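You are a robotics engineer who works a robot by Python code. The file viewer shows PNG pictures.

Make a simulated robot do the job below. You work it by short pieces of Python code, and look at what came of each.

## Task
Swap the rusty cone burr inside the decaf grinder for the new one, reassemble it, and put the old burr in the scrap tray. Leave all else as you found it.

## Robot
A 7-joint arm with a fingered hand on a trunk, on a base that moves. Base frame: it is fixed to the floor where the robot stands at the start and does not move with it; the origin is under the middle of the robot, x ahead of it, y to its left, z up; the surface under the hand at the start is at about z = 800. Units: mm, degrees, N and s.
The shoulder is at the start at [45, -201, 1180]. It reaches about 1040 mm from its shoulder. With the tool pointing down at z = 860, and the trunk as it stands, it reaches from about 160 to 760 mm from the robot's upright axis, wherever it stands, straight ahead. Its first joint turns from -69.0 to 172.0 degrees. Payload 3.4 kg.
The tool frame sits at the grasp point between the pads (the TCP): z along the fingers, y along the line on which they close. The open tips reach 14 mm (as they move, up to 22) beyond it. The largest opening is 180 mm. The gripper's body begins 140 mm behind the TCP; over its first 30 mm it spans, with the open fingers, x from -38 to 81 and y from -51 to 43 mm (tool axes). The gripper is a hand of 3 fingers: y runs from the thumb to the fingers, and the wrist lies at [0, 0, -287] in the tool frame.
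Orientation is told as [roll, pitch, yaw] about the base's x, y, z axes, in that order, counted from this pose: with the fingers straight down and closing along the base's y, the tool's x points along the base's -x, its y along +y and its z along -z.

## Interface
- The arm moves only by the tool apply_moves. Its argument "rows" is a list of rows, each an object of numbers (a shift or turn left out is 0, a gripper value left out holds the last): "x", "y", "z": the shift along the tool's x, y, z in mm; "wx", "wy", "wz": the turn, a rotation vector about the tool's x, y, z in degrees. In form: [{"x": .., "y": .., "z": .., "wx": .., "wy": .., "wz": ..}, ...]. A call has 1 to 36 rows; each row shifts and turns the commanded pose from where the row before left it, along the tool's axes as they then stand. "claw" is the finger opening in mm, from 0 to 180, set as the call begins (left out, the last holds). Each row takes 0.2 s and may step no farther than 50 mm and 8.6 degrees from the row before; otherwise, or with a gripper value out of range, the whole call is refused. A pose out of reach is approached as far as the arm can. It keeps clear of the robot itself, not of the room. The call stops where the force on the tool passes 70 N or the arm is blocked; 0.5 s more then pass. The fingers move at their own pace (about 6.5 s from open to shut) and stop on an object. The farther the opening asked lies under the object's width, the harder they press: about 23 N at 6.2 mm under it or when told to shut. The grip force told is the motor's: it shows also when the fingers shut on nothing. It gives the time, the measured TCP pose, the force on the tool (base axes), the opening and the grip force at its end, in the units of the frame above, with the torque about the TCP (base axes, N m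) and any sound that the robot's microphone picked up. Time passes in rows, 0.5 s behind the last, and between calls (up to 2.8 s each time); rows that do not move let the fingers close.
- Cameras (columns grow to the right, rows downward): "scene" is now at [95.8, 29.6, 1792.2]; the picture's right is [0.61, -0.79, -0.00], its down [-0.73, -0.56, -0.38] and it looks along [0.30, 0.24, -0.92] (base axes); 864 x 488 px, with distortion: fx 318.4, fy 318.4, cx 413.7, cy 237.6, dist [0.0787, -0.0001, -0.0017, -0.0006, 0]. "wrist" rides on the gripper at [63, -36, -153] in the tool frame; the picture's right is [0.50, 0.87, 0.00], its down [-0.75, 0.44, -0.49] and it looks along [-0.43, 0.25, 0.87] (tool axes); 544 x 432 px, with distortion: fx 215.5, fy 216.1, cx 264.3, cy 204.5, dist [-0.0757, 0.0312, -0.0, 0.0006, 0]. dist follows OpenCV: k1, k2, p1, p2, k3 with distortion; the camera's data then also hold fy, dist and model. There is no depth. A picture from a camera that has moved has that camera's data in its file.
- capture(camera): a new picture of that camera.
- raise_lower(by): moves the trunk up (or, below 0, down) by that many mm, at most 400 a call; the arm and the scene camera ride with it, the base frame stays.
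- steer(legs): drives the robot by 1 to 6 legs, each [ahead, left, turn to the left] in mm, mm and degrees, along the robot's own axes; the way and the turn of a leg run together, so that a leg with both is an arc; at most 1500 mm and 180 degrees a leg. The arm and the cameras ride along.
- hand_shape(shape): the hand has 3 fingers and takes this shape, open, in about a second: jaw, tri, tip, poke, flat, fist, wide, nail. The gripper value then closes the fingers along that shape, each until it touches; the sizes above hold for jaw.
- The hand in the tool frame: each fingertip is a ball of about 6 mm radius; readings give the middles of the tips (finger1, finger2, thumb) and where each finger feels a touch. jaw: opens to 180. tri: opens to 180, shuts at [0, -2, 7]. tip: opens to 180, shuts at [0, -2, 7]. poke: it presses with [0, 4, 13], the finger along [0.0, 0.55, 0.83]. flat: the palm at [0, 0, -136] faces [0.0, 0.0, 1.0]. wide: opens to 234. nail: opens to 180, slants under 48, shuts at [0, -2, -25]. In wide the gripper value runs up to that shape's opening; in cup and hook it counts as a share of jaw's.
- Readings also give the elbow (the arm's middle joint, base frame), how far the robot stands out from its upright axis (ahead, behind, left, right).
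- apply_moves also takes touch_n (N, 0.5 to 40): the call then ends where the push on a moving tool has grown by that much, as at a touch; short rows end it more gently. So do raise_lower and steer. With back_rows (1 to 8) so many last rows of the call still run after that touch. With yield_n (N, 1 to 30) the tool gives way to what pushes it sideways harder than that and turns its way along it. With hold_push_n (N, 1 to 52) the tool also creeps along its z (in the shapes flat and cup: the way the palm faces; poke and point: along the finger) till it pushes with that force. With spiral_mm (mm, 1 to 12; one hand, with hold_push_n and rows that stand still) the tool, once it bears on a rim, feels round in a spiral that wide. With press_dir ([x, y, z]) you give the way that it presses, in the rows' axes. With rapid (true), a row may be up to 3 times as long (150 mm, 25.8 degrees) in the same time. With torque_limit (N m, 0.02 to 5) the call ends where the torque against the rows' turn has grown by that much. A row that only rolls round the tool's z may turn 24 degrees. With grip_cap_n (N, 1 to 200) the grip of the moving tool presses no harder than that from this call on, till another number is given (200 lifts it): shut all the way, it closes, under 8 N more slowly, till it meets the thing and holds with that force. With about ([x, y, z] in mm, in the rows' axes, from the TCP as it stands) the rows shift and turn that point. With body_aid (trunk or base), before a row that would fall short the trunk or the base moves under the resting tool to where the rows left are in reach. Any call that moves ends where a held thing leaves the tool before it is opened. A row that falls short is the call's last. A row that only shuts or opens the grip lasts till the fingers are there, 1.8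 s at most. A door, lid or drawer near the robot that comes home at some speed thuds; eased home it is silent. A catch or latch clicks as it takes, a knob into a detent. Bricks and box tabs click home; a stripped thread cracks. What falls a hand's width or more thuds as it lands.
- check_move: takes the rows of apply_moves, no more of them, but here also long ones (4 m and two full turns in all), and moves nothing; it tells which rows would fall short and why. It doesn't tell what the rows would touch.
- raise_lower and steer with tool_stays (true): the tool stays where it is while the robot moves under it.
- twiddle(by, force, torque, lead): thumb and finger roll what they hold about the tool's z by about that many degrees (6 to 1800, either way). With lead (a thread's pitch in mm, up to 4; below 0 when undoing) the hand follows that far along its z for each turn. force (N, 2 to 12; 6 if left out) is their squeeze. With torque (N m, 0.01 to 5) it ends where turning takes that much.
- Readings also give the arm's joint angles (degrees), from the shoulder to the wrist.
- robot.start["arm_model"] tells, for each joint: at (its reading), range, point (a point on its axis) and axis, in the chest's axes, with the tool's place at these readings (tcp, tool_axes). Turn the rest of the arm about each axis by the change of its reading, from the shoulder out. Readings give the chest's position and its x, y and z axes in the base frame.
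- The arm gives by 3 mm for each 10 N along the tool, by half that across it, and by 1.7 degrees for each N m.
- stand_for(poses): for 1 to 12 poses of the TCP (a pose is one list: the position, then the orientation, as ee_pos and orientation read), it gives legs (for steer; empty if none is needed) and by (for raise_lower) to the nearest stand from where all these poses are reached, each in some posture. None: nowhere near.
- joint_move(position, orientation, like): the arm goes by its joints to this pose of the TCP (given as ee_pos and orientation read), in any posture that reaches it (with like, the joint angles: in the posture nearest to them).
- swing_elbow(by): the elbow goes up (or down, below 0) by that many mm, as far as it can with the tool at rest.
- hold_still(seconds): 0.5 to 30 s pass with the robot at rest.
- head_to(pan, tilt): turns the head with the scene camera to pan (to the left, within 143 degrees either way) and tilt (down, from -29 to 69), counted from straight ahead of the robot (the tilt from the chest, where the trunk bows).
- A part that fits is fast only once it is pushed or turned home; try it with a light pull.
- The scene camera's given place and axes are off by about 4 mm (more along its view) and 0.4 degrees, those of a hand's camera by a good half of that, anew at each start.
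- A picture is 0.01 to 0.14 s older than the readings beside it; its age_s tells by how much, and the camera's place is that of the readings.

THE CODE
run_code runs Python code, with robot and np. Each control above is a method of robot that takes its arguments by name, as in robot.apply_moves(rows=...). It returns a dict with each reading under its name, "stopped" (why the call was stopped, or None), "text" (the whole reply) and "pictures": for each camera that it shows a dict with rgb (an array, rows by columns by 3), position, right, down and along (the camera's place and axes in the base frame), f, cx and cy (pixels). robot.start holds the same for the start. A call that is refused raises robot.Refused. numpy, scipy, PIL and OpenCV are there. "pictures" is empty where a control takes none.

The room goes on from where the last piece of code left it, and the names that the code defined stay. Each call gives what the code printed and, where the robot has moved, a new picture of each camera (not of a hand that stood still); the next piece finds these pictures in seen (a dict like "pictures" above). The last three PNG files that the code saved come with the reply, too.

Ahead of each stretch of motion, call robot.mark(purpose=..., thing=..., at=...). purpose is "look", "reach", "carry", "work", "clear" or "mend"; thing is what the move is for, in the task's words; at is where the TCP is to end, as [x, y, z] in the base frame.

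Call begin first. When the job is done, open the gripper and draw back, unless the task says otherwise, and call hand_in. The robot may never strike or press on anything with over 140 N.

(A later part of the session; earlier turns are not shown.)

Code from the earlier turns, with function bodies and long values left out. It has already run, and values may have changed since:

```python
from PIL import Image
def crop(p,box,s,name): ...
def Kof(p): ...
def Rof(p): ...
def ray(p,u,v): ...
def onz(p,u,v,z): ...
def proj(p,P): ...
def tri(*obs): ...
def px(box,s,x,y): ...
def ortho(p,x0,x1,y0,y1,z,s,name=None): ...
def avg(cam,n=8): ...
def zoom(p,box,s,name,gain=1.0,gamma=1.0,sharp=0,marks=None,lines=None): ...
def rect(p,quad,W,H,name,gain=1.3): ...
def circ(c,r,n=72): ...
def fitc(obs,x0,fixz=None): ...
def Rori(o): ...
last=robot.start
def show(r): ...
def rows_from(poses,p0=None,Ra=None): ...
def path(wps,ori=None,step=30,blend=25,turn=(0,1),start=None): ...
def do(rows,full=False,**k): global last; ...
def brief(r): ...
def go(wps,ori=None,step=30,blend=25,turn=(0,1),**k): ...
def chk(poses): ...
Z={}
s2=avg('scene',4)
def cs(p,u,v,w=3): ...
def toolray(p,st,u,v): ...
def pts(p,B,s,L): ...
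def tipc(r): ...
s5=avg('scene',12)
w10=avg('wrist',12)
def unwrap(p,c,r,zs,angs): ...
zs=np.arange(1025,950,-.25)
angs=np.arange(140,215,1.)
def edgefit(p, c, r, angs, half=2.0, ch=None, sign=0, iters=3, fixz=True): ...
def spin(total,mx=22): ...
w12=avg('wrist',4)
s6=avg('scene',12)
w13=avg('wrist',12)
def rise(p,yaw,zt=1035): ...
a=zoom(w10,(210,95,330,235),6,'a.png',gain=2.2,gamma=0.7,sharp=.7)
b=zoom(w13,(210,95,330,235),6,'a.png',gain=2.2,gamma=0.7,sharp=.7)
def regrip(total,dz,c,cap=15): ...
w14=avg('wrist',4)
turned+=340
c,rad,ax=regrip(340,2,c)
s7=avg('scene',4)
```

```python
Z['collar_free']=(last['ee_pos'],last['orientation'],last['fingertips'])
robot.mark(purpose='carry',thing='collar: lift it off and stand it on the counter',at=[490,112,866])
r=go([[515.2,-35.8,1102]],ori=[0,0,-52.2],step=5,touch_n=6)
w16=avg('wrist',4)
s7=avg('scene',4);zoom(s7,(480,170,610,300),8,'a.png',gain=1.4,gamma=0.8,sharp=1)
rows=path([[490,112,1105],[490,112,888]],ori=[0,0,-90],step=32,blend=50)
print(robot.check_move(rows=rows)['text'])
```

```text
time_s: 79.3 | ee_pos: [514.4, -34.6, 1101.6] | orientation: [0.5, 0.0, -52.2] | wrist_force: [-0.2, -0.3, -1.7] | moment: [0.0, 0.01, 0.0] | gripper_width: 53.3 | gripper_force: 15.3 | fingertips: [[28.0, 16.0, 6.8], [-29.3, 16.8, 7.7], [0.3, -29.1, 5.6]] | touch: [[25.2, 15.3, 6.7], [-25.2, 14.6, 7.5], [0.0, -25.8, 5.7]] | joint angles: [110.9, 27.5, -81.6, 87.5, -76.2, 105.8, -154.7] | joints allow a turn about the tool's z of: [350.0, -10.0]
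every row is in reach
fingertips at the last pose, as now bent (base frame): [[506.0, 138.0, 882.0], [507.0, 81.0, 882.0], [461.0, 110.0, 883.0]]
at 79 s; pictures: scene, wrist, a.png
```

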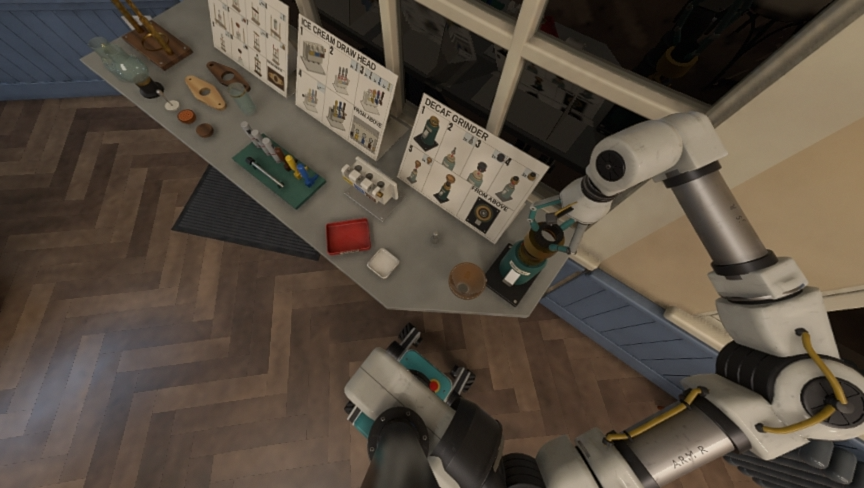

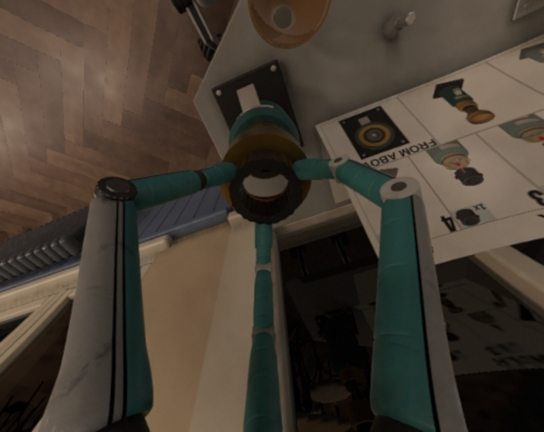

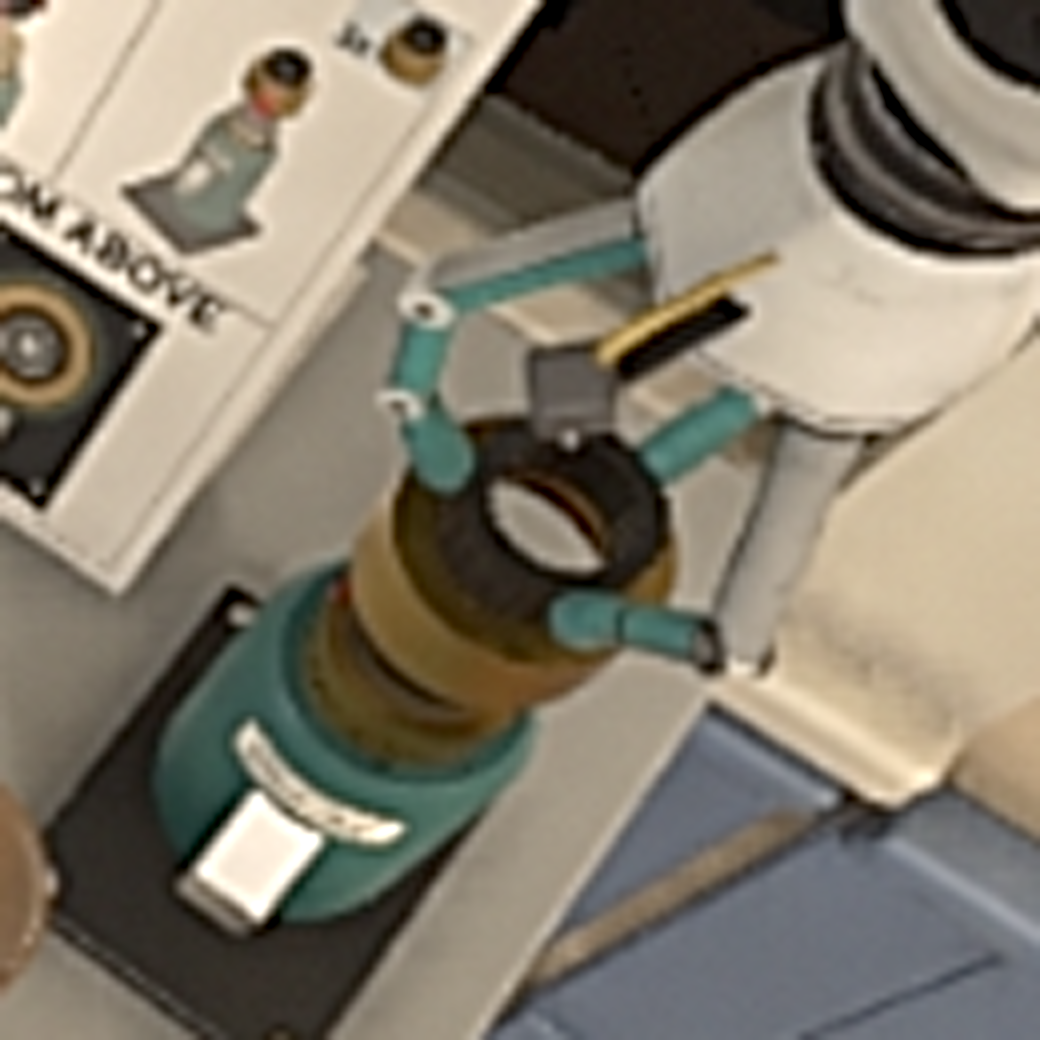

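```python
r=do(rows)
r=go([[490,112,850]],ori=[0,0,-90],step=2.5,touch_n=2.5)
Z['collar_put']=(last['ee_pos'],last['orientation'],last['fingertips']);print(tipc(last))
w17=avg('wrist',4)
assert r['stopped']
robot.mark(purpose='clear',thing='collar',at=[490,112,866])
r=do([dict(x=0)]*2,claw=82)
robot.mark(purpose='reach',thing='ring burr in the decaf grinder',at=[516.3,-34.5,1050])
p=last['ee_pos']
r=go([[p[0],p[1],1065],[516.3,-34.5,1065],[516.3,-34.5,1045]],ori=[0,0,-90],step=32,blend=[35,15])
w18=avg('wrist',8)
zoom(w18,(190,80,340,230),7,'a.png',gain=2.2,gamma=0.7,sharp=.7)
s8=avg('scene',4);zoom(s8,(480,170,610,300),8,'b.png',gain=1.4,gamma=0.8,sharp=1)
```

```text
time_s: 82.4 | ee_pos: [488.1, 111.5, 888.0] | orientation: [-0.2, -0.1, -90.0] | wrist_force: [0.2, 0.6, -2.5] | moment: [-0.01, -0.03, 0.03] | gripper_width: 53.3 | gripper_force: 15.0 | fingertips: [[28.0, 16.0, 6.8], [-27.8, 16.2, 7.4], [0.3, -29.1, 5.6]] | touch: [[25.1, 15.2, 6.6], [-25.5, 15.4, 6.9], [0.2, -26.6, 6.2]] | joint angles: [100.4, 10.0, -97.9, 85.8, -84.0, 83.8, -104.9] | joints allow a turn about the tool's z of: [280.0, -60.0]
time_s: 85.6 | ee_pos: [490.1, 110.2, 865.4] | orientation: [-0.2, -0.1, -90.0] | wrist_force: [0.3, -0.1, -0.9] | moment: [-0.01, -0.01, 0.0] | gripper_width: 53.6 | gripper_force: 15.1 | fingertips: [[28.0, 16.3, 5.8], [-29.6, 16.3, 5.8], [0.5, -30.3, 6.5]] | touch: [[25.4, 15.3, 5.7], [-26.3, 14.2, 5.8], [-0.7, -25.9, 6.2]] | joint angles: [98.5, 10.0, -99.0, 85.7, -85.7, 82.2, -104.9] | joints allow a turn about the tool's z of: [280.0, -60.0] | stopped in row 14: the force on the tool changed by as much as was asked; the commanded pose now lies on the row's line, as far along as the tool got
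(array([-0.8,  1.9]), np.float64(32.2076844375861), array([492. , 109.4, 858.4]))
time_s: 87.2 | ee_pos: [490.4, 110.2, 865.5] | orientation: [-0.2, -0.1, -90.0] | wrist_force: [-0.1, -0.3, 0.6] | mean force: [0.16, 0.01, -0.23] | moment: [-0.03, 0.01, -0.02] | gripper_width: 81.1 | gripper_force: 0.0 | fingertips: [[40.0, 23.6, 6.9], [-40.9, 22.3, 6.7], [0.4, -46.5, 7.2]] | joint angles: [98.5, 10.0, -99.0, 85.6, -85.7, 82.2, -105.0] | joints allow a turn about the tool's z of: [280.0, -60.0]
time_s: 90.3 | ee_pos: [513.9, -33.5, 1042.8] | orientation: [0.2, 0.2, -89.9] | wrist_force: [-1.1, -0.2, 0.3] | moment: [-0.01, 0.0, -0.02] | gripper_width: 81.2 | gripper_force: 0.0 | fingertips: [[40.0, 23.6, 6.9], [-40.9, 22.3, 6.7], [0.4, -46.5, 7.2]] | joint angles: [110.5, 29.0, -89.1, 91.5, -76.3, 98.0, -116.4] | joints allow a turn about the tool's z of: [310.0, -50.0]
at 90 s; pictures: scene, wrist, a.png, b.png
```

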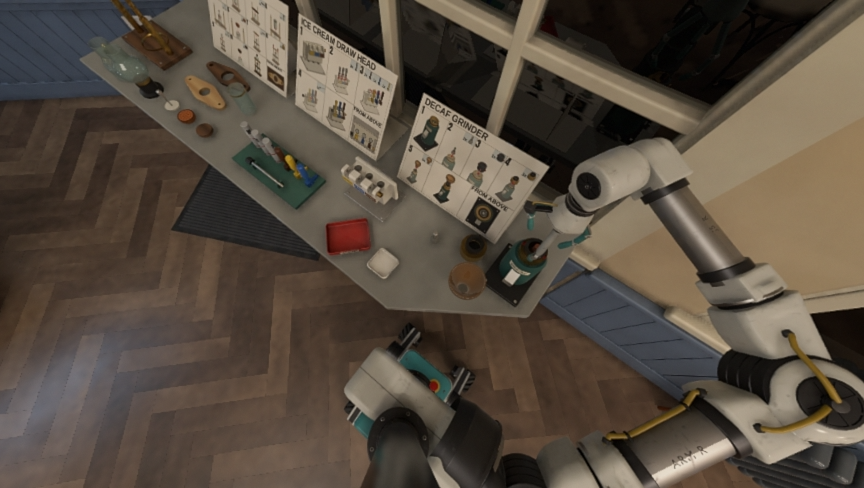

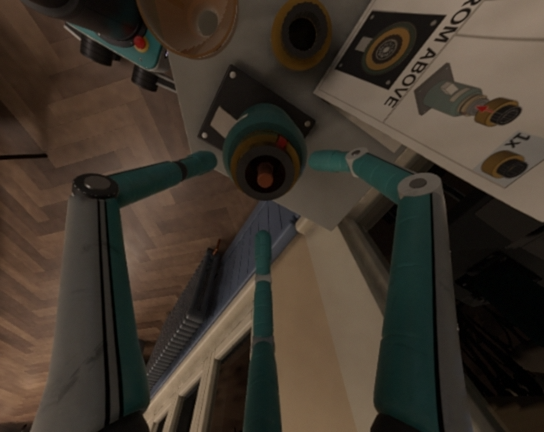

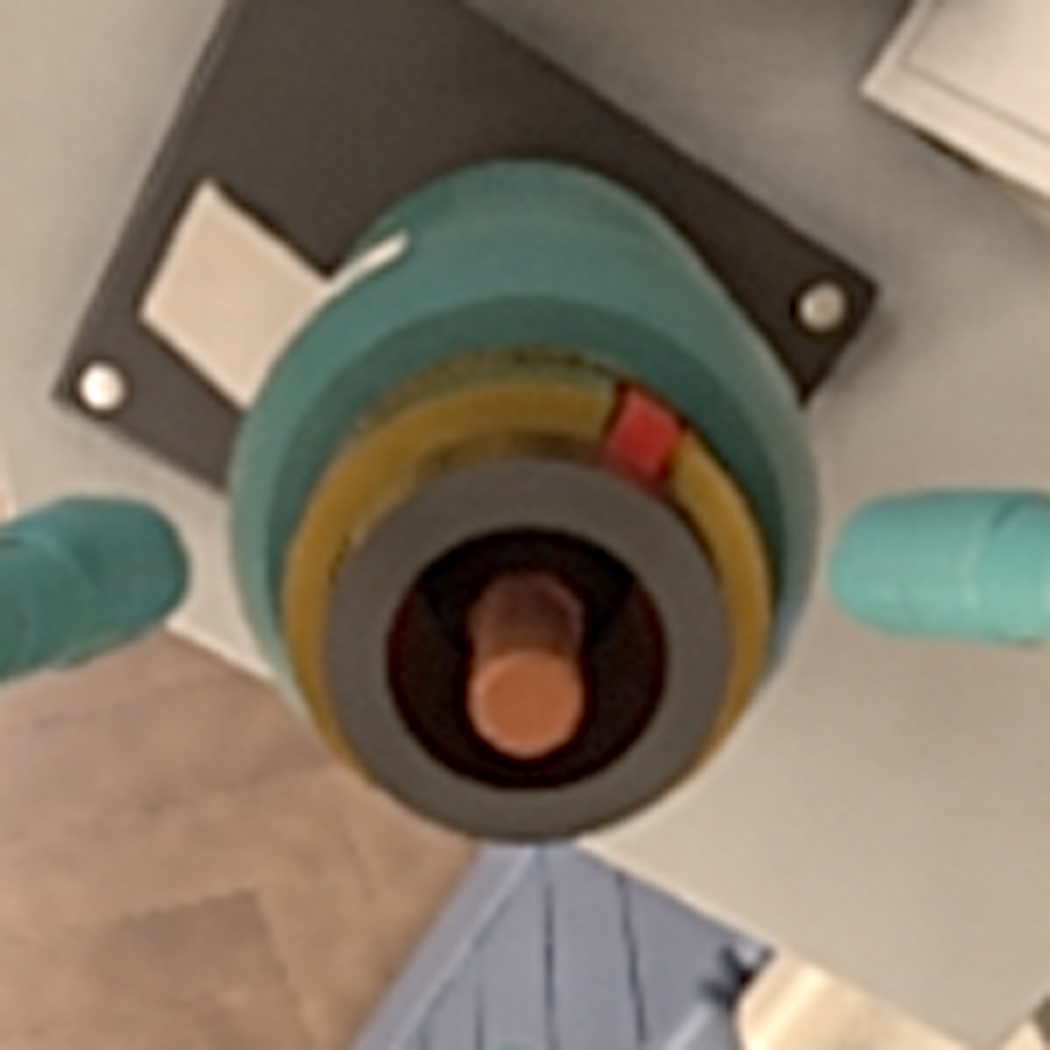

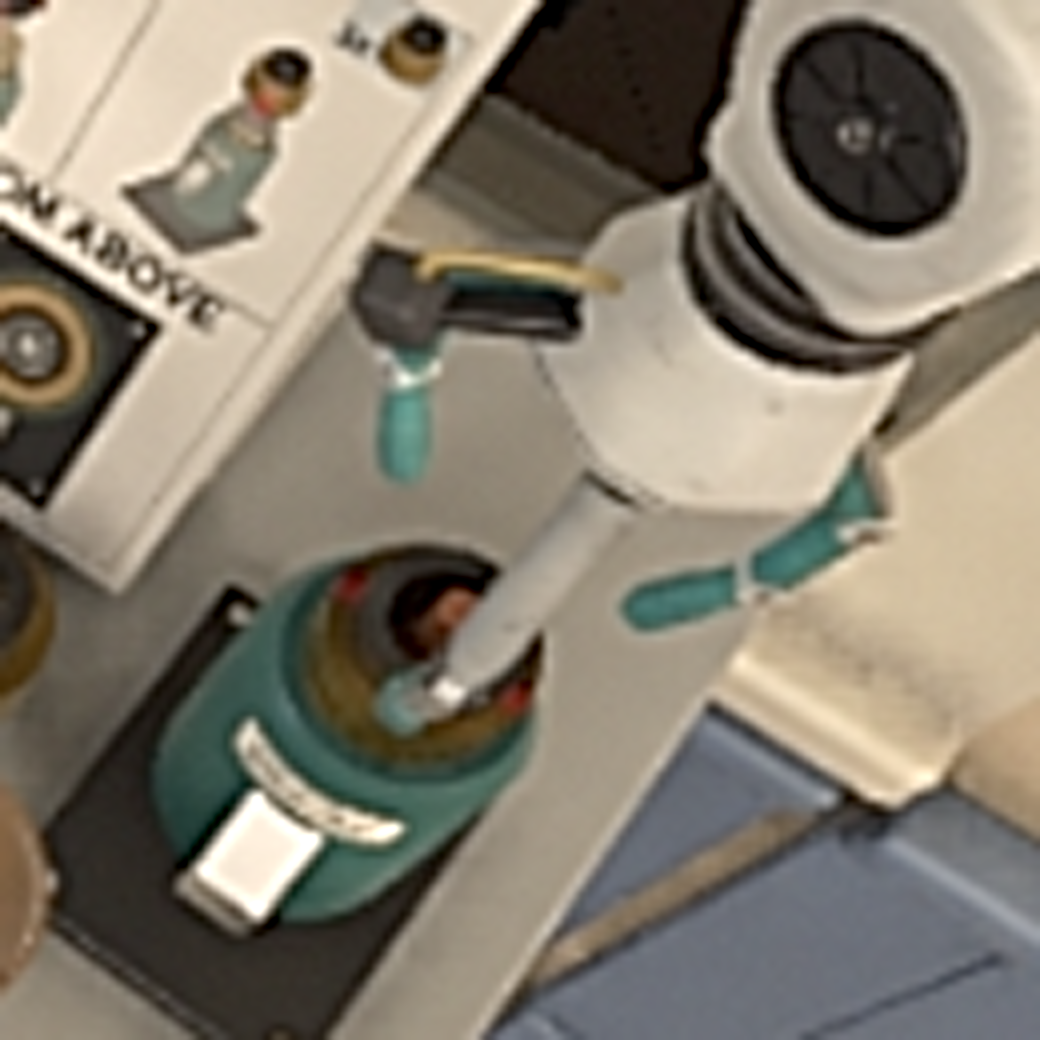

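```python
Bw=(190,80)
sets=dict(ring=pts(w18,Bw,7,[(324,650),(350,555),(430,480),(527,457),(620,480),(705,555),(732,650),(705,745),(625,820),(527,842),(430,820),(350,745)]),
hole=pts(w18,Bw,7,[(387,660),(425,567),(527,526),(630,567),(668,660),(630,750),(527,790),(425,750)]),
neck=pts(w18,Bw,7,[(282,620),(305,520),(380,425),(450,392),(527,380),(600,392),(700,445),(755,530),(774,620),(750,715),(305,715)]),
body=pts(w18,Bw,7,[(243,560),(275,440),(380,330),(527,293),(670,332),(770,430)]),
neckbase=pts(w18,Bw,7,[(345,425),(420,368),(527,344),(620,362)]),
stem=pts(w18,Bw,7,[(470,703),(487,665),(526,649),(565,665),(583,703),(565,742),(526,757),(487,742)]))
for k,o in sets.items():
    print(k,[fitc(o,[516,-35,0,30],z) for z in dict(ring=(1000,1005),hole=(1000,1005),neck=(980,985,990),body=(965,970),neckbase=(965,970),stem=(1015,1020))[k]])
for q in [(632,390),(678,422),(655,472),(605,445)]: print(onz(w18,*px(Bw,7,*q),987))
```

```text
ring [(array([ 517. ,  -37.4, 1000. ,   28.5]), 0.1), (array([ 516. ,  -35.7, 1005. ,   27.7]), 0.1)]
hole [(array([ 517.1,  -37.6, 1000. ,   19.6]), 0.07), (array([ 516.1,  -35.9, 1005. ,   19.1]), 0.07)]
neck [(array([518.6, -39.9, 980. ,  37.3]), 0.18), (array([517.6, -38.3, 985. ,  36.5]), 0.18), (array([516.7, -36.7, 990. ,  35.6]), 0.17)]
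body [(array([517.2, -38.4, 965. ,  45. ]), 0.09), (array([516.4, -36.9, 970. ,  44.1]), 0.09)]
neckbase [(array([517.7, -38.6, 965. ,  38.2]), 0.02), (array([516.8, -37.2, 970. ,  37.4]), 0.02)]
stem [(array([ 516.7,  -37.4, 1015. ,    7.5]), 0.09), (array([ 515.7,  -35.6, 1020. ,    7.3]), 0.09)]
[512.1  -0.4 987. ]
[519.8  -0.9 987. ]
[520.8  -8.3 987. ]
[512.8  -8.6 987. ]
at 90 s; pictures: none, as the robot has not moved
```

```python
robot.mark(purpose='reach',thing='ring burr in the decaf grinder',at=[515.3,-34.4,1006])
r=do(path([[515.3,-34.4,1006]],ori=[0,0,-90],step=12,start=dict(ee_pos=[515,-33.9,1044],orientation=[0.1,0.1,-89.9])),claw=66)
w19=avg('wrist',4)
zoom(w19,(190,100,340,250),7,'a.png',gain=2.2,gamma=0.7,sharp=.7)
```

```text
time_s: 91.9 | ee_pos: [514.9, -34.6, 1008.7] | orientation: [0.2, 0.2, -89.9] | wrist_force: [-0.5, -0.3, -0.5] | moment: [0.0, 0.02, 0.02] | gripper_width: 65.7 | gripper_force: 0.0 | fingertips: [[34.3, 20.2, 7.9], [-34.2, 20.2, 7.1], [0.2, -40.0, 7.9]] | joint angles: [107.9, 29.7, -91.3, 93.3, -78.5, 94.6, -116.1] | joints allow a turn about the tool's z of: [310.0, -50.0]
at 92 s; pictures: scene, wrist, a.png
```

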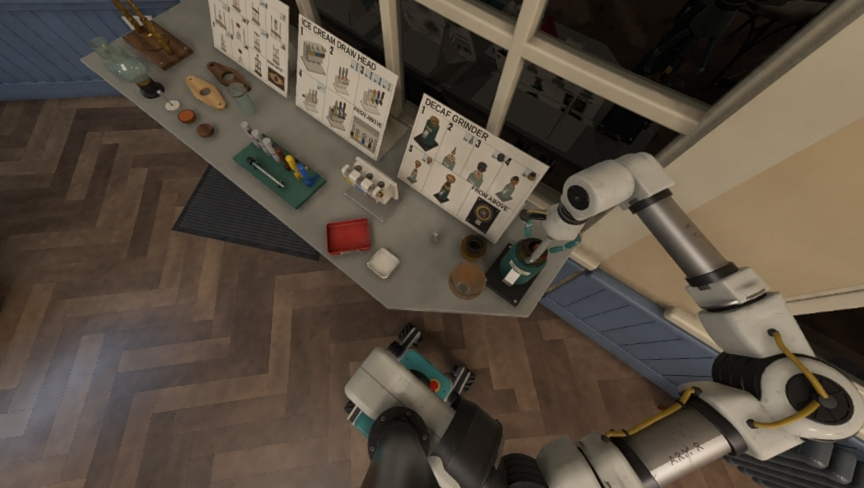

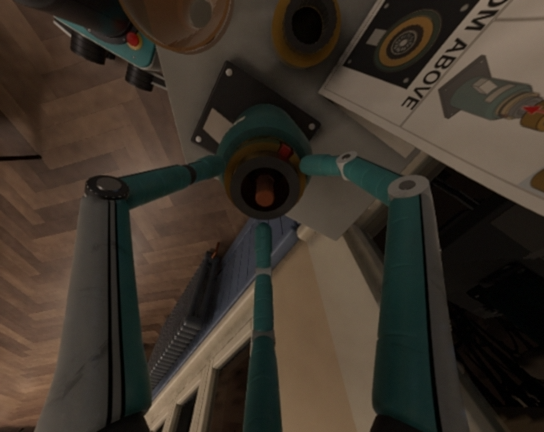

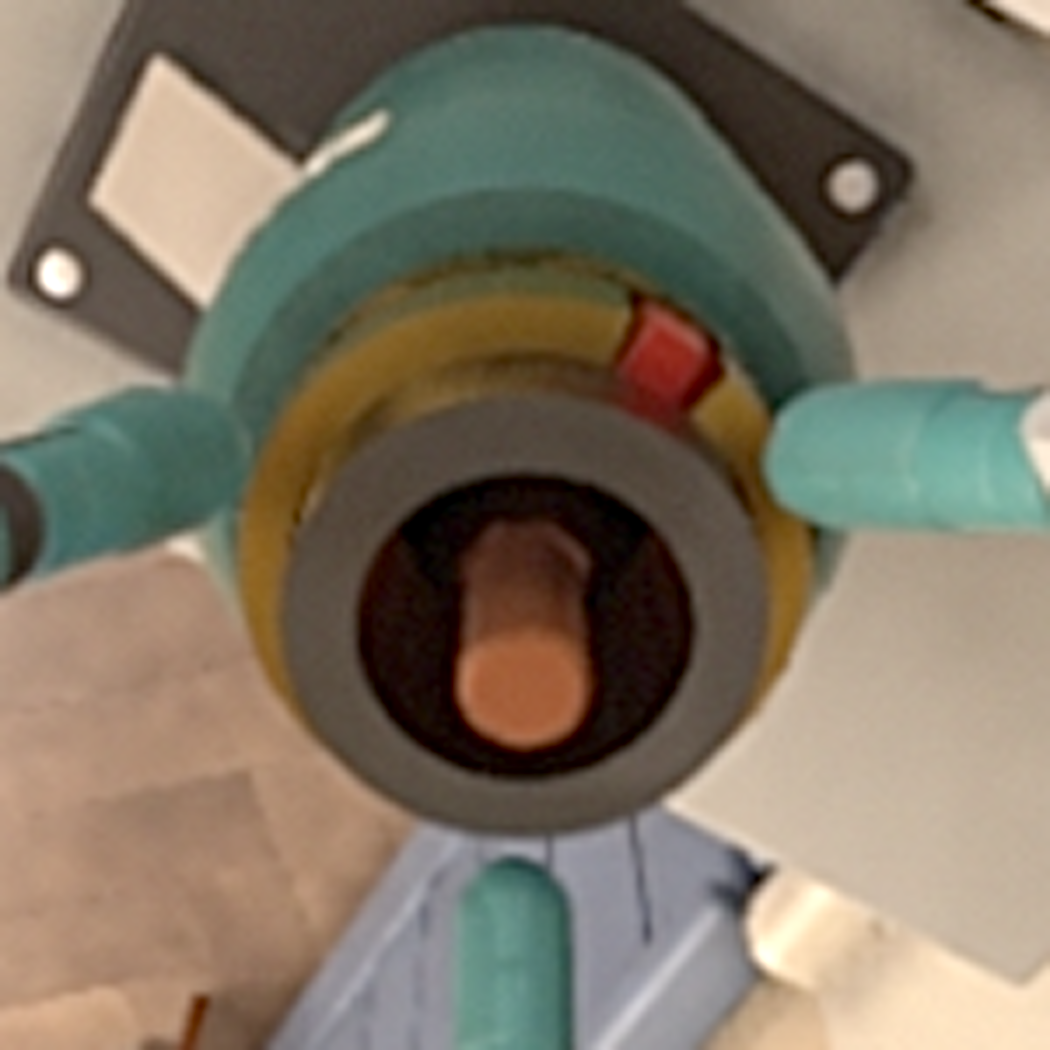

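```python
Bw=(190,100)
o=pts(w19,Bw,7,[(282,620),(315,505),(410,418),(525,391),(640,418),(735,505),(770,620),(738,725),(640,812),(525,838),(410,812),(315,725)])
print(fitc(o+sets['ring'],[516,-35,1004,28]),fitc(o,[516,-35,1004,28],1004))
r=do([dict(z=1.5),dict(z=1.5)]+[dict(x=0)]*3,claw=40,grip_cap_n=12)
print(tipc(last));wR=avg('wrist',6)
zoom(wR,(190,100,340,250),7,'a.png',gain=2.2,gamma=0.7,sharp=.7)
```

```text
(array([518.8, -41.3, 988.7,  30.3]), 0.39) (array([ 514.7,  -35. , 1004. ,   27.7]), 0.15)
time_s: 92.9 | ee_pos: [515.5, -35.2, 1004.2] | orientation: [0.2, 0.2, -89.9] | wrist_force: [-1.1, 0.2, 0.6] | mean force: [-0.51, 0.5, 0.54] | moment: [-0.02, -0.08, 0.04] | gripper_width: 51.0 | gripper_force: 11.8 | fingertips: [[27.4, 16.4, 7.2], [-26.1, 15.4, 6.5], [0.5, -29.3, 6.9]] | touch: [[24.2, 14.5, 6.3], [-23.6, 12.6, 6.6], [0.1, -25.8, 6.7]] | joint angles: [107.7, 29.8, -91.4, 93.3, -78.8, 94.3, -116.2] | joints allow a turn about the tool's z of: [310.0, -50.0]
(array([0.9, 1.2]), np.float64(30.52007175640824), array([516.7, -34.2, 997.2]))
at 93 s; pictures: scene, wrist, a.png
```

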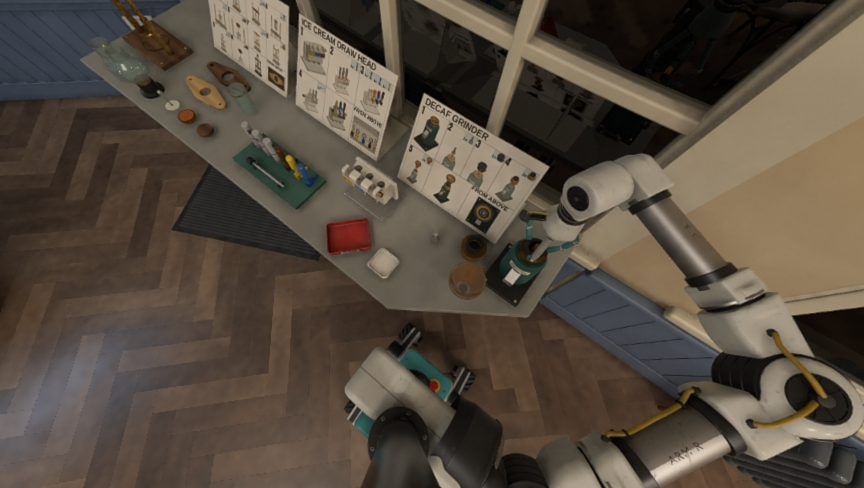

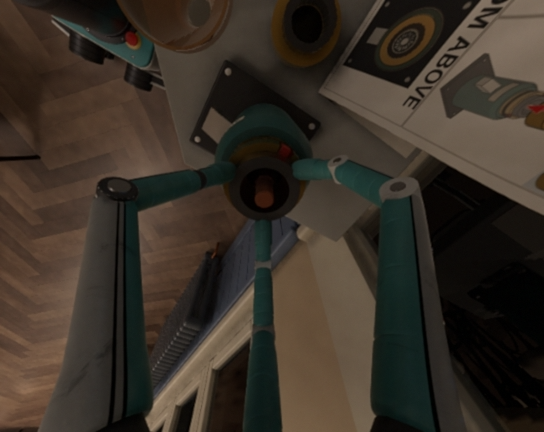

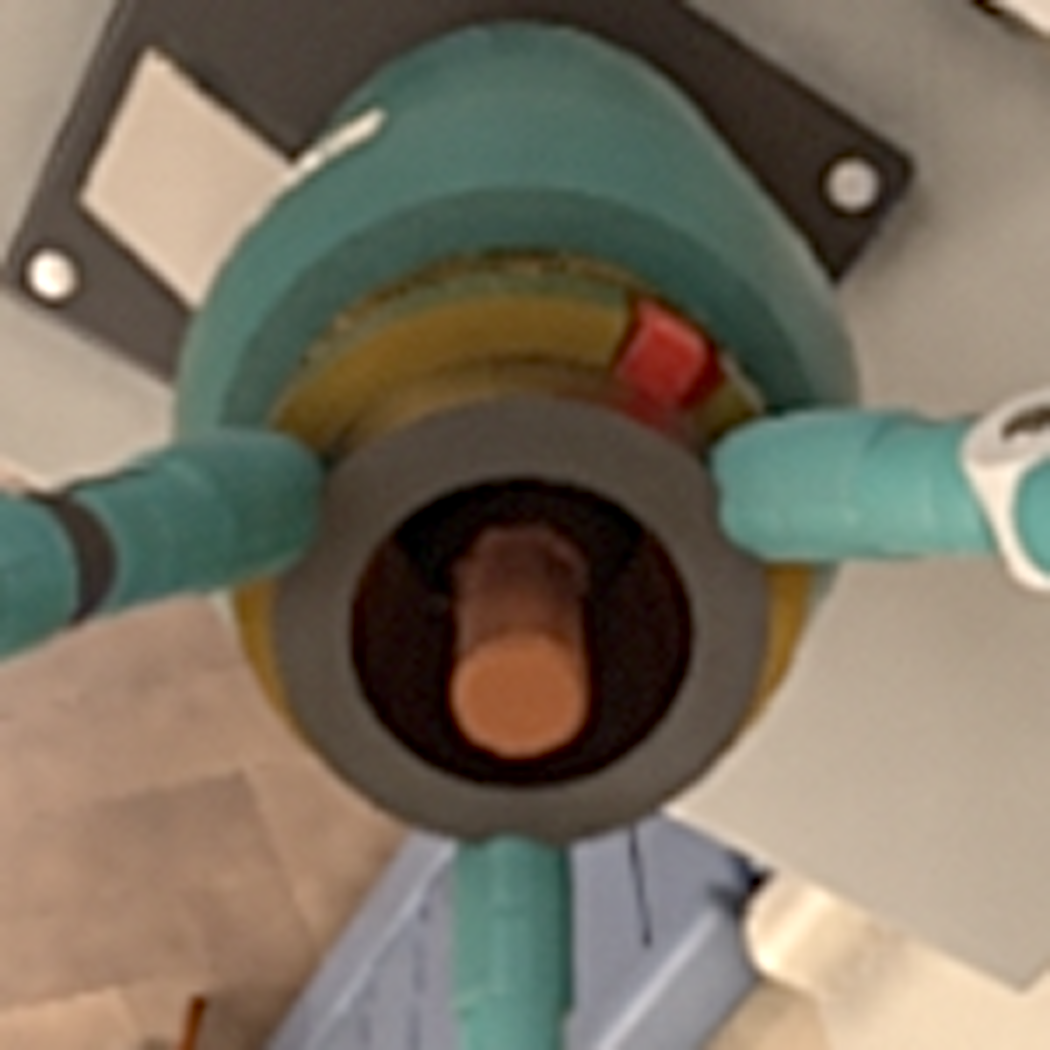

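```python
Z['ring_grasp']=(last['ee_pos'],last['orientation'],last['fingertips'])
robot.mark(purpose='carry',thing='ring burr: lift it out and stand it on the counter',at=[302,195,838])
r=go([[515.5,-35.2,1072]],ori=[0.2,0.2,-89.9],step=5,touch_n=6)
print(tipc(last));w20=avg('wrist',6)
zoom(w20,(190,100,340,250),7,'a.png',gain=2.2,gamma=0.7,sharp=.7)
s8=avg('scene',4);zoom(s8,(480,170,610,300),8,'b.png',gain=1.4,gamma=0.8,sharp=1)
chk([[302,195,1072,0,0,-110],[302,195,835,0,0,-110],[302,195,1060,0,0,-110],[516,-35,1060,0,0,-90],[380,245,1060,0,0,-90],[380,245,850,0,0,-90],[446,224,850,0,0,-90]])
```

```text
time_s: 96.8 | ee_pos: [516.8, -36.4, 1069.8] | orientation: [0.2, 0.2, -89.9] | wrist_force: [0.3, 0.2, -3.9] | moment: [0.01, -0.02, 0.01] | gripper_width: 51.0 | gripper_force: 11.8 | fingertips: [[27.4, 16.4, 7.2], [-26.3, 15.2, 7.2], [0.5, -29.3, 6.9]] | touch: [[24.4, 13.7, 7.2], [-22.7, 12.9, 7.0], [0.9, -26.2, 6.5]] | joint angles: [112.1, 28.6, -88.2, 89.5, -75.0, 100.0, -117.6] | joints allow a turn about the tool's z of: [310.0, -50.0]
(array([0.9, 1.2]), np.float64(30.54839631605532), array([ 518.1,  -35.5, 1062.8]))
every row is in reach
fingertips at the last pose, as now bent (base frame): [[462.0, 252.0, 842.0], [461.0, 198.0, 842.0], [416.0, 225.0, 843.0]]
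at 97 s; pictures: scene, wrist, a.png, b.png
```

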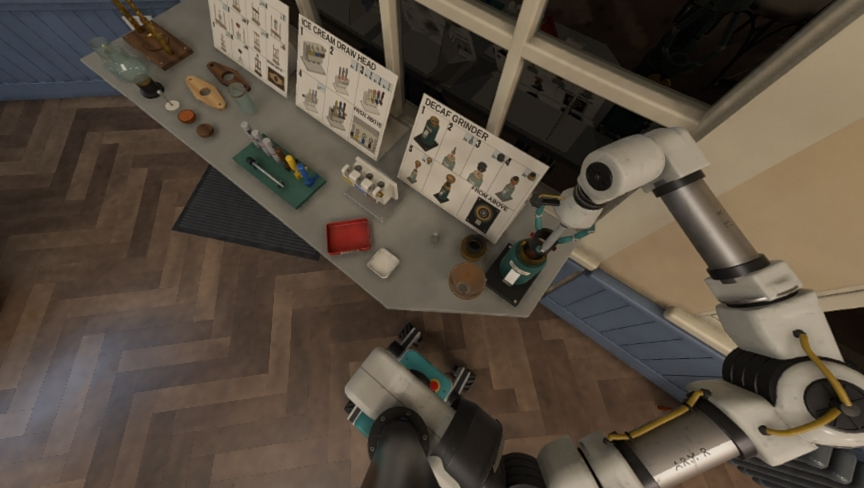

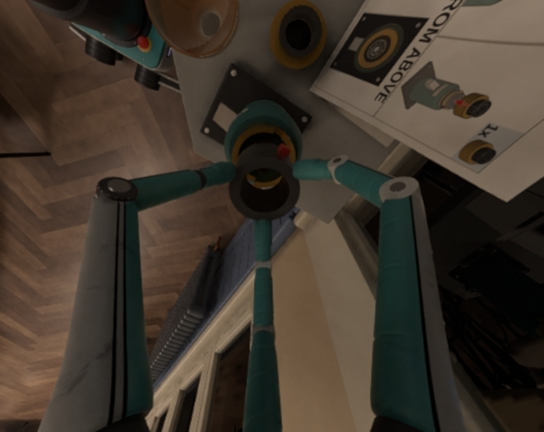

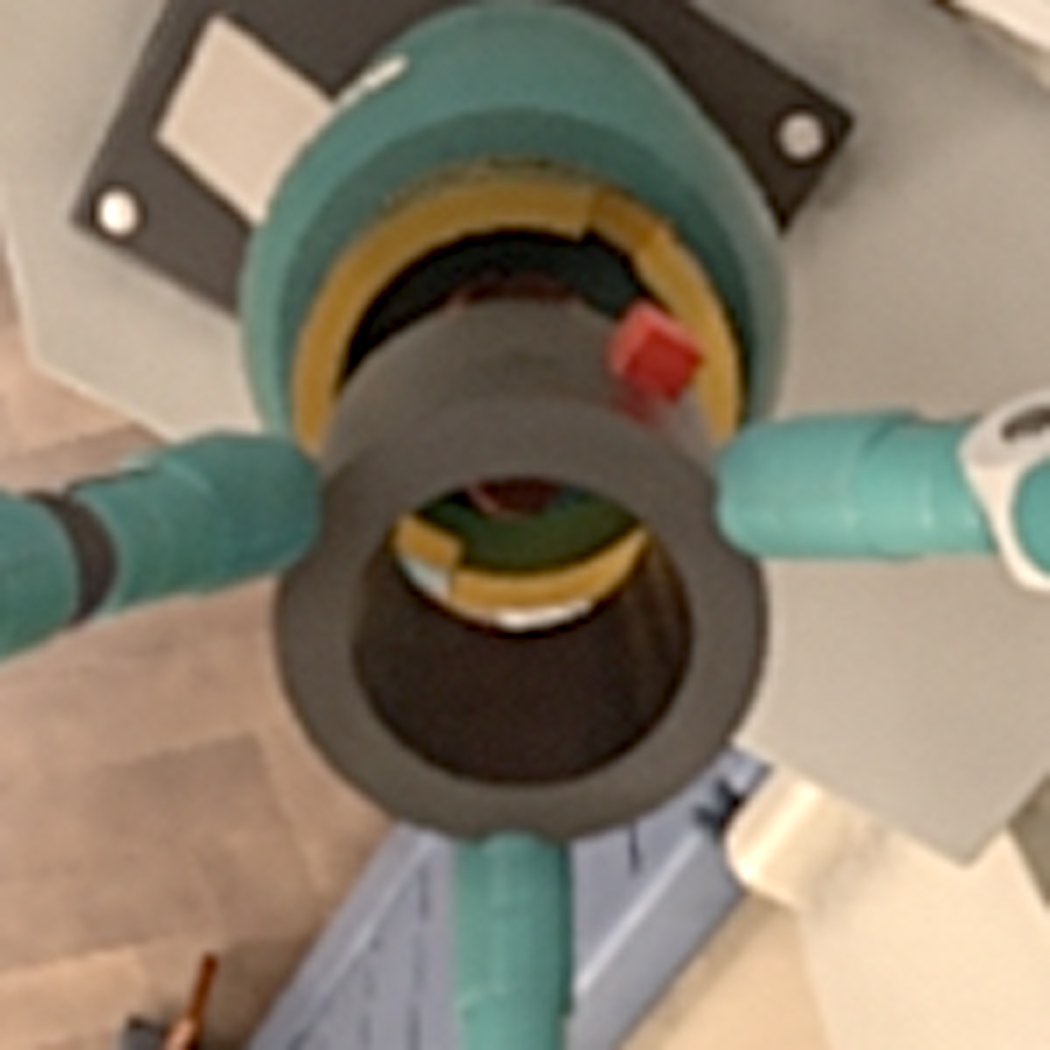

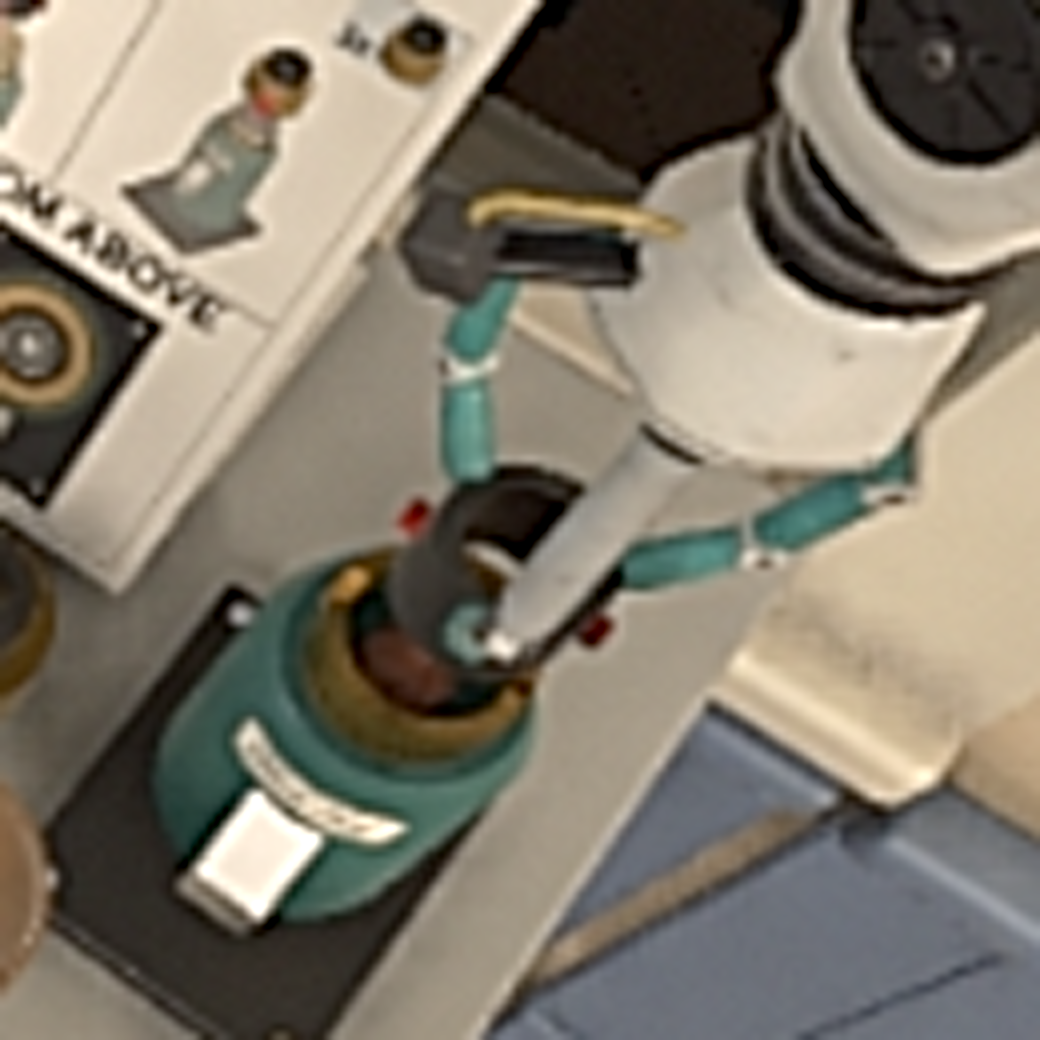

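```python
o=pts(w20,Bw,7,[(340,385),(400,330),(460,305),(520,296),(580,305)])
for z in (1025,1030,1035,1040): print(fitc(o,[516,-35,1004,28],z))
zb=[z for z in np.arange(1015,1050.) if np.linalg.norm(onz(*o[3],z)[:2]-[517,-36.8])>27.7][0];print('bottom',zb)
assert zb>1023
r=go([[490,-5,1080],[302,195,1040],[302,195,862]],ori=[0.2,0.2,-105],step=32,blend=[20,90])
r=go([[302,195,825]],ori=[0.2,0.2,-105],step=2.5,touch_n=4)
Z['ring_put']=(last['ee_pos'],last['orientation'],last['fingertips']);print(tipc(last))
w21=avg('wrist',4)
```

```text
(array([ 518.4,  -39.7, 1025. ,   30.5]), 0.05)
(array([ 517.4,  -38.1, 1030. ,   29.7]), 0.05)
(array([ 516.4,  -36.4, 1035. ,   28.9]), 0.05)
(array([ 515.5,  -34.7, 1040. ,   28.2]), 0.05)
bottom 1027.0
time_s: 100.6 | ee_pos: [301.2, 196.2, 862.3] | orientation: [0.2, 0.0, -105.1] | wrist_force: [1.0, 0.7, -2.9] | moment: [0.02, 0.02, -0.04] | gripper_width: 51.3 | gripper_force: 12.3 | fingertips: [[27.4, 16.4, 7.2], [-25.0, 15.1, 6.6], [0.5, -30.0, 6.7]] | touch: [[23.5, 13.9, 6.4], [-23.1, 13.1, 6.8], [0.1, -27.0, 7.2]] | joint angles: [104.4, -6.7, -102.4, 100.3, -83.0, 75.3, -59.9] | joints allow a turn about the tool's z of: [260.0, -110.0]
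time_s: 103.2 | ee_pos: [300.8, 195.6, 844.0] | orientation: [0.2, 0.0, -105.1] | wrist_force: [0.3, 0.0, -2.1] | moment: [0.02, -0.05, 0.01] | gripper_width: 51.3 | gripper_force: 11.9 | fingertips: [[28.2, 15.4, 7.1], [-25.0, 15.1, 6.6], [0.5, -30.0, 6.7]] | touch: [[25.5, 13.2, 7.2], [-22.4, 13.0, 6.5], [0.5, -26.4, 7.4]] | joint angles: [103.1, -6.8, -103.8, 100.3, -84.6, 74.3, -59.7] | joints allow a turn about the tool's z of: [260.0, -110.0] | stopped in row 11: the force on the tool changed by as much as was asked; the commanded pose now lies on the row's line, as far along as the tool got
(array([1.7, 0.4]), np.float64(30.451199680879064), array([301.7, 197.1, 837. ]))
at 103 s; pictures: scene, wrist
```

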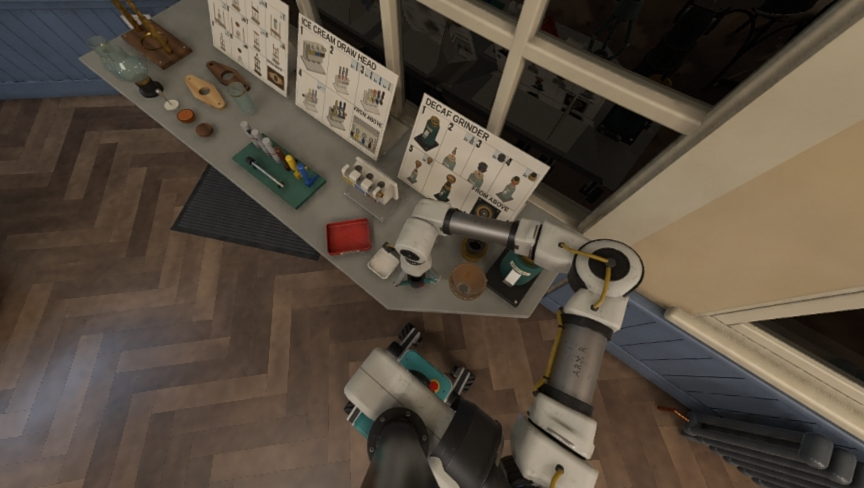

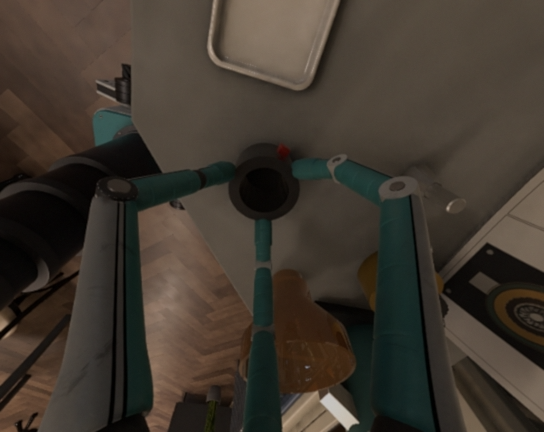

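```python
robot.mark(purpose='clear',thing='ring burr',at=[300.8,195.6,844])
r=do([dict(z=0.7),dict(x=0)],claw=72)
w22=avg('wrist',4)
robot.mark(purpose='reach',thing='rusty cone burr',at=[516.3,-34.4,1040])
p=last['ee_pos']
r=go([[p[0],p[1],1030],[490,-5,1062],[516.3,-34.4,1058],[516.3,-34.4,1042]],ori=[0,0,-90],step=32,blend=[80,20,10])
w23=avg('wrist',10)
zoom(w23,(215,105,315,205),10,'a.png',gain=2.6,gamma=0.7,sharp=.7)
s8=avg('scene',4);zoom(s8,(480,170,610,300),8,'b.png',gain=1.4,gamma=0.8,sharp=1)
zoom(w22,(395,150,485,230),11,'c.png',gain=2.2,gamma=0.9,sharp=.7)
```

```text
time_s: 104.6 | ee_pos: [300.3, 196.6, 843.0] | orientation: [0.2, 0.0, -105.1] | wrist_force: [-0.8, 0.9, -0.1] | moment: [-0.02, 0.02, 0.01] | gripper_width: 71.9 | gripper_force: 0.0 | fingertips: [[37.1, 21.7, 6.9], [-36.5, 21.1, 6.6], [-0.6, -41.7, 7.1]] | joint angles: [103.0, -6.9, -103.8, 100.1, -84.6, 74.3, -59.7] | joints allow a turn about the tool's z of: [260.0, -110.0]
time_s: 108.7 | ee_pos: [518.5, -35.2, 1043.4] | orientation: [0.0, 0.0, -90.1] | wrist_force: [-0.1, 0.0, 0.0] | moment: [-0.03, -0.02, -0.02] | gripper_width: 71.8 | gripper_force: 0.0 | fingertips: [[37.1, 21.7, 6.9], [-36.5, 21.1, 6.6], [-0.6, -41.7, 7.1]] | joint angles: [110.3, 28.9, -89.4, 90.5, -76.5, 98.0, -117.3] | joints allow a turn about the tool's z of: [310.0, -50.0]
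at 109 s; pictures: scene, wrist, a.png, b.png, c.png
```

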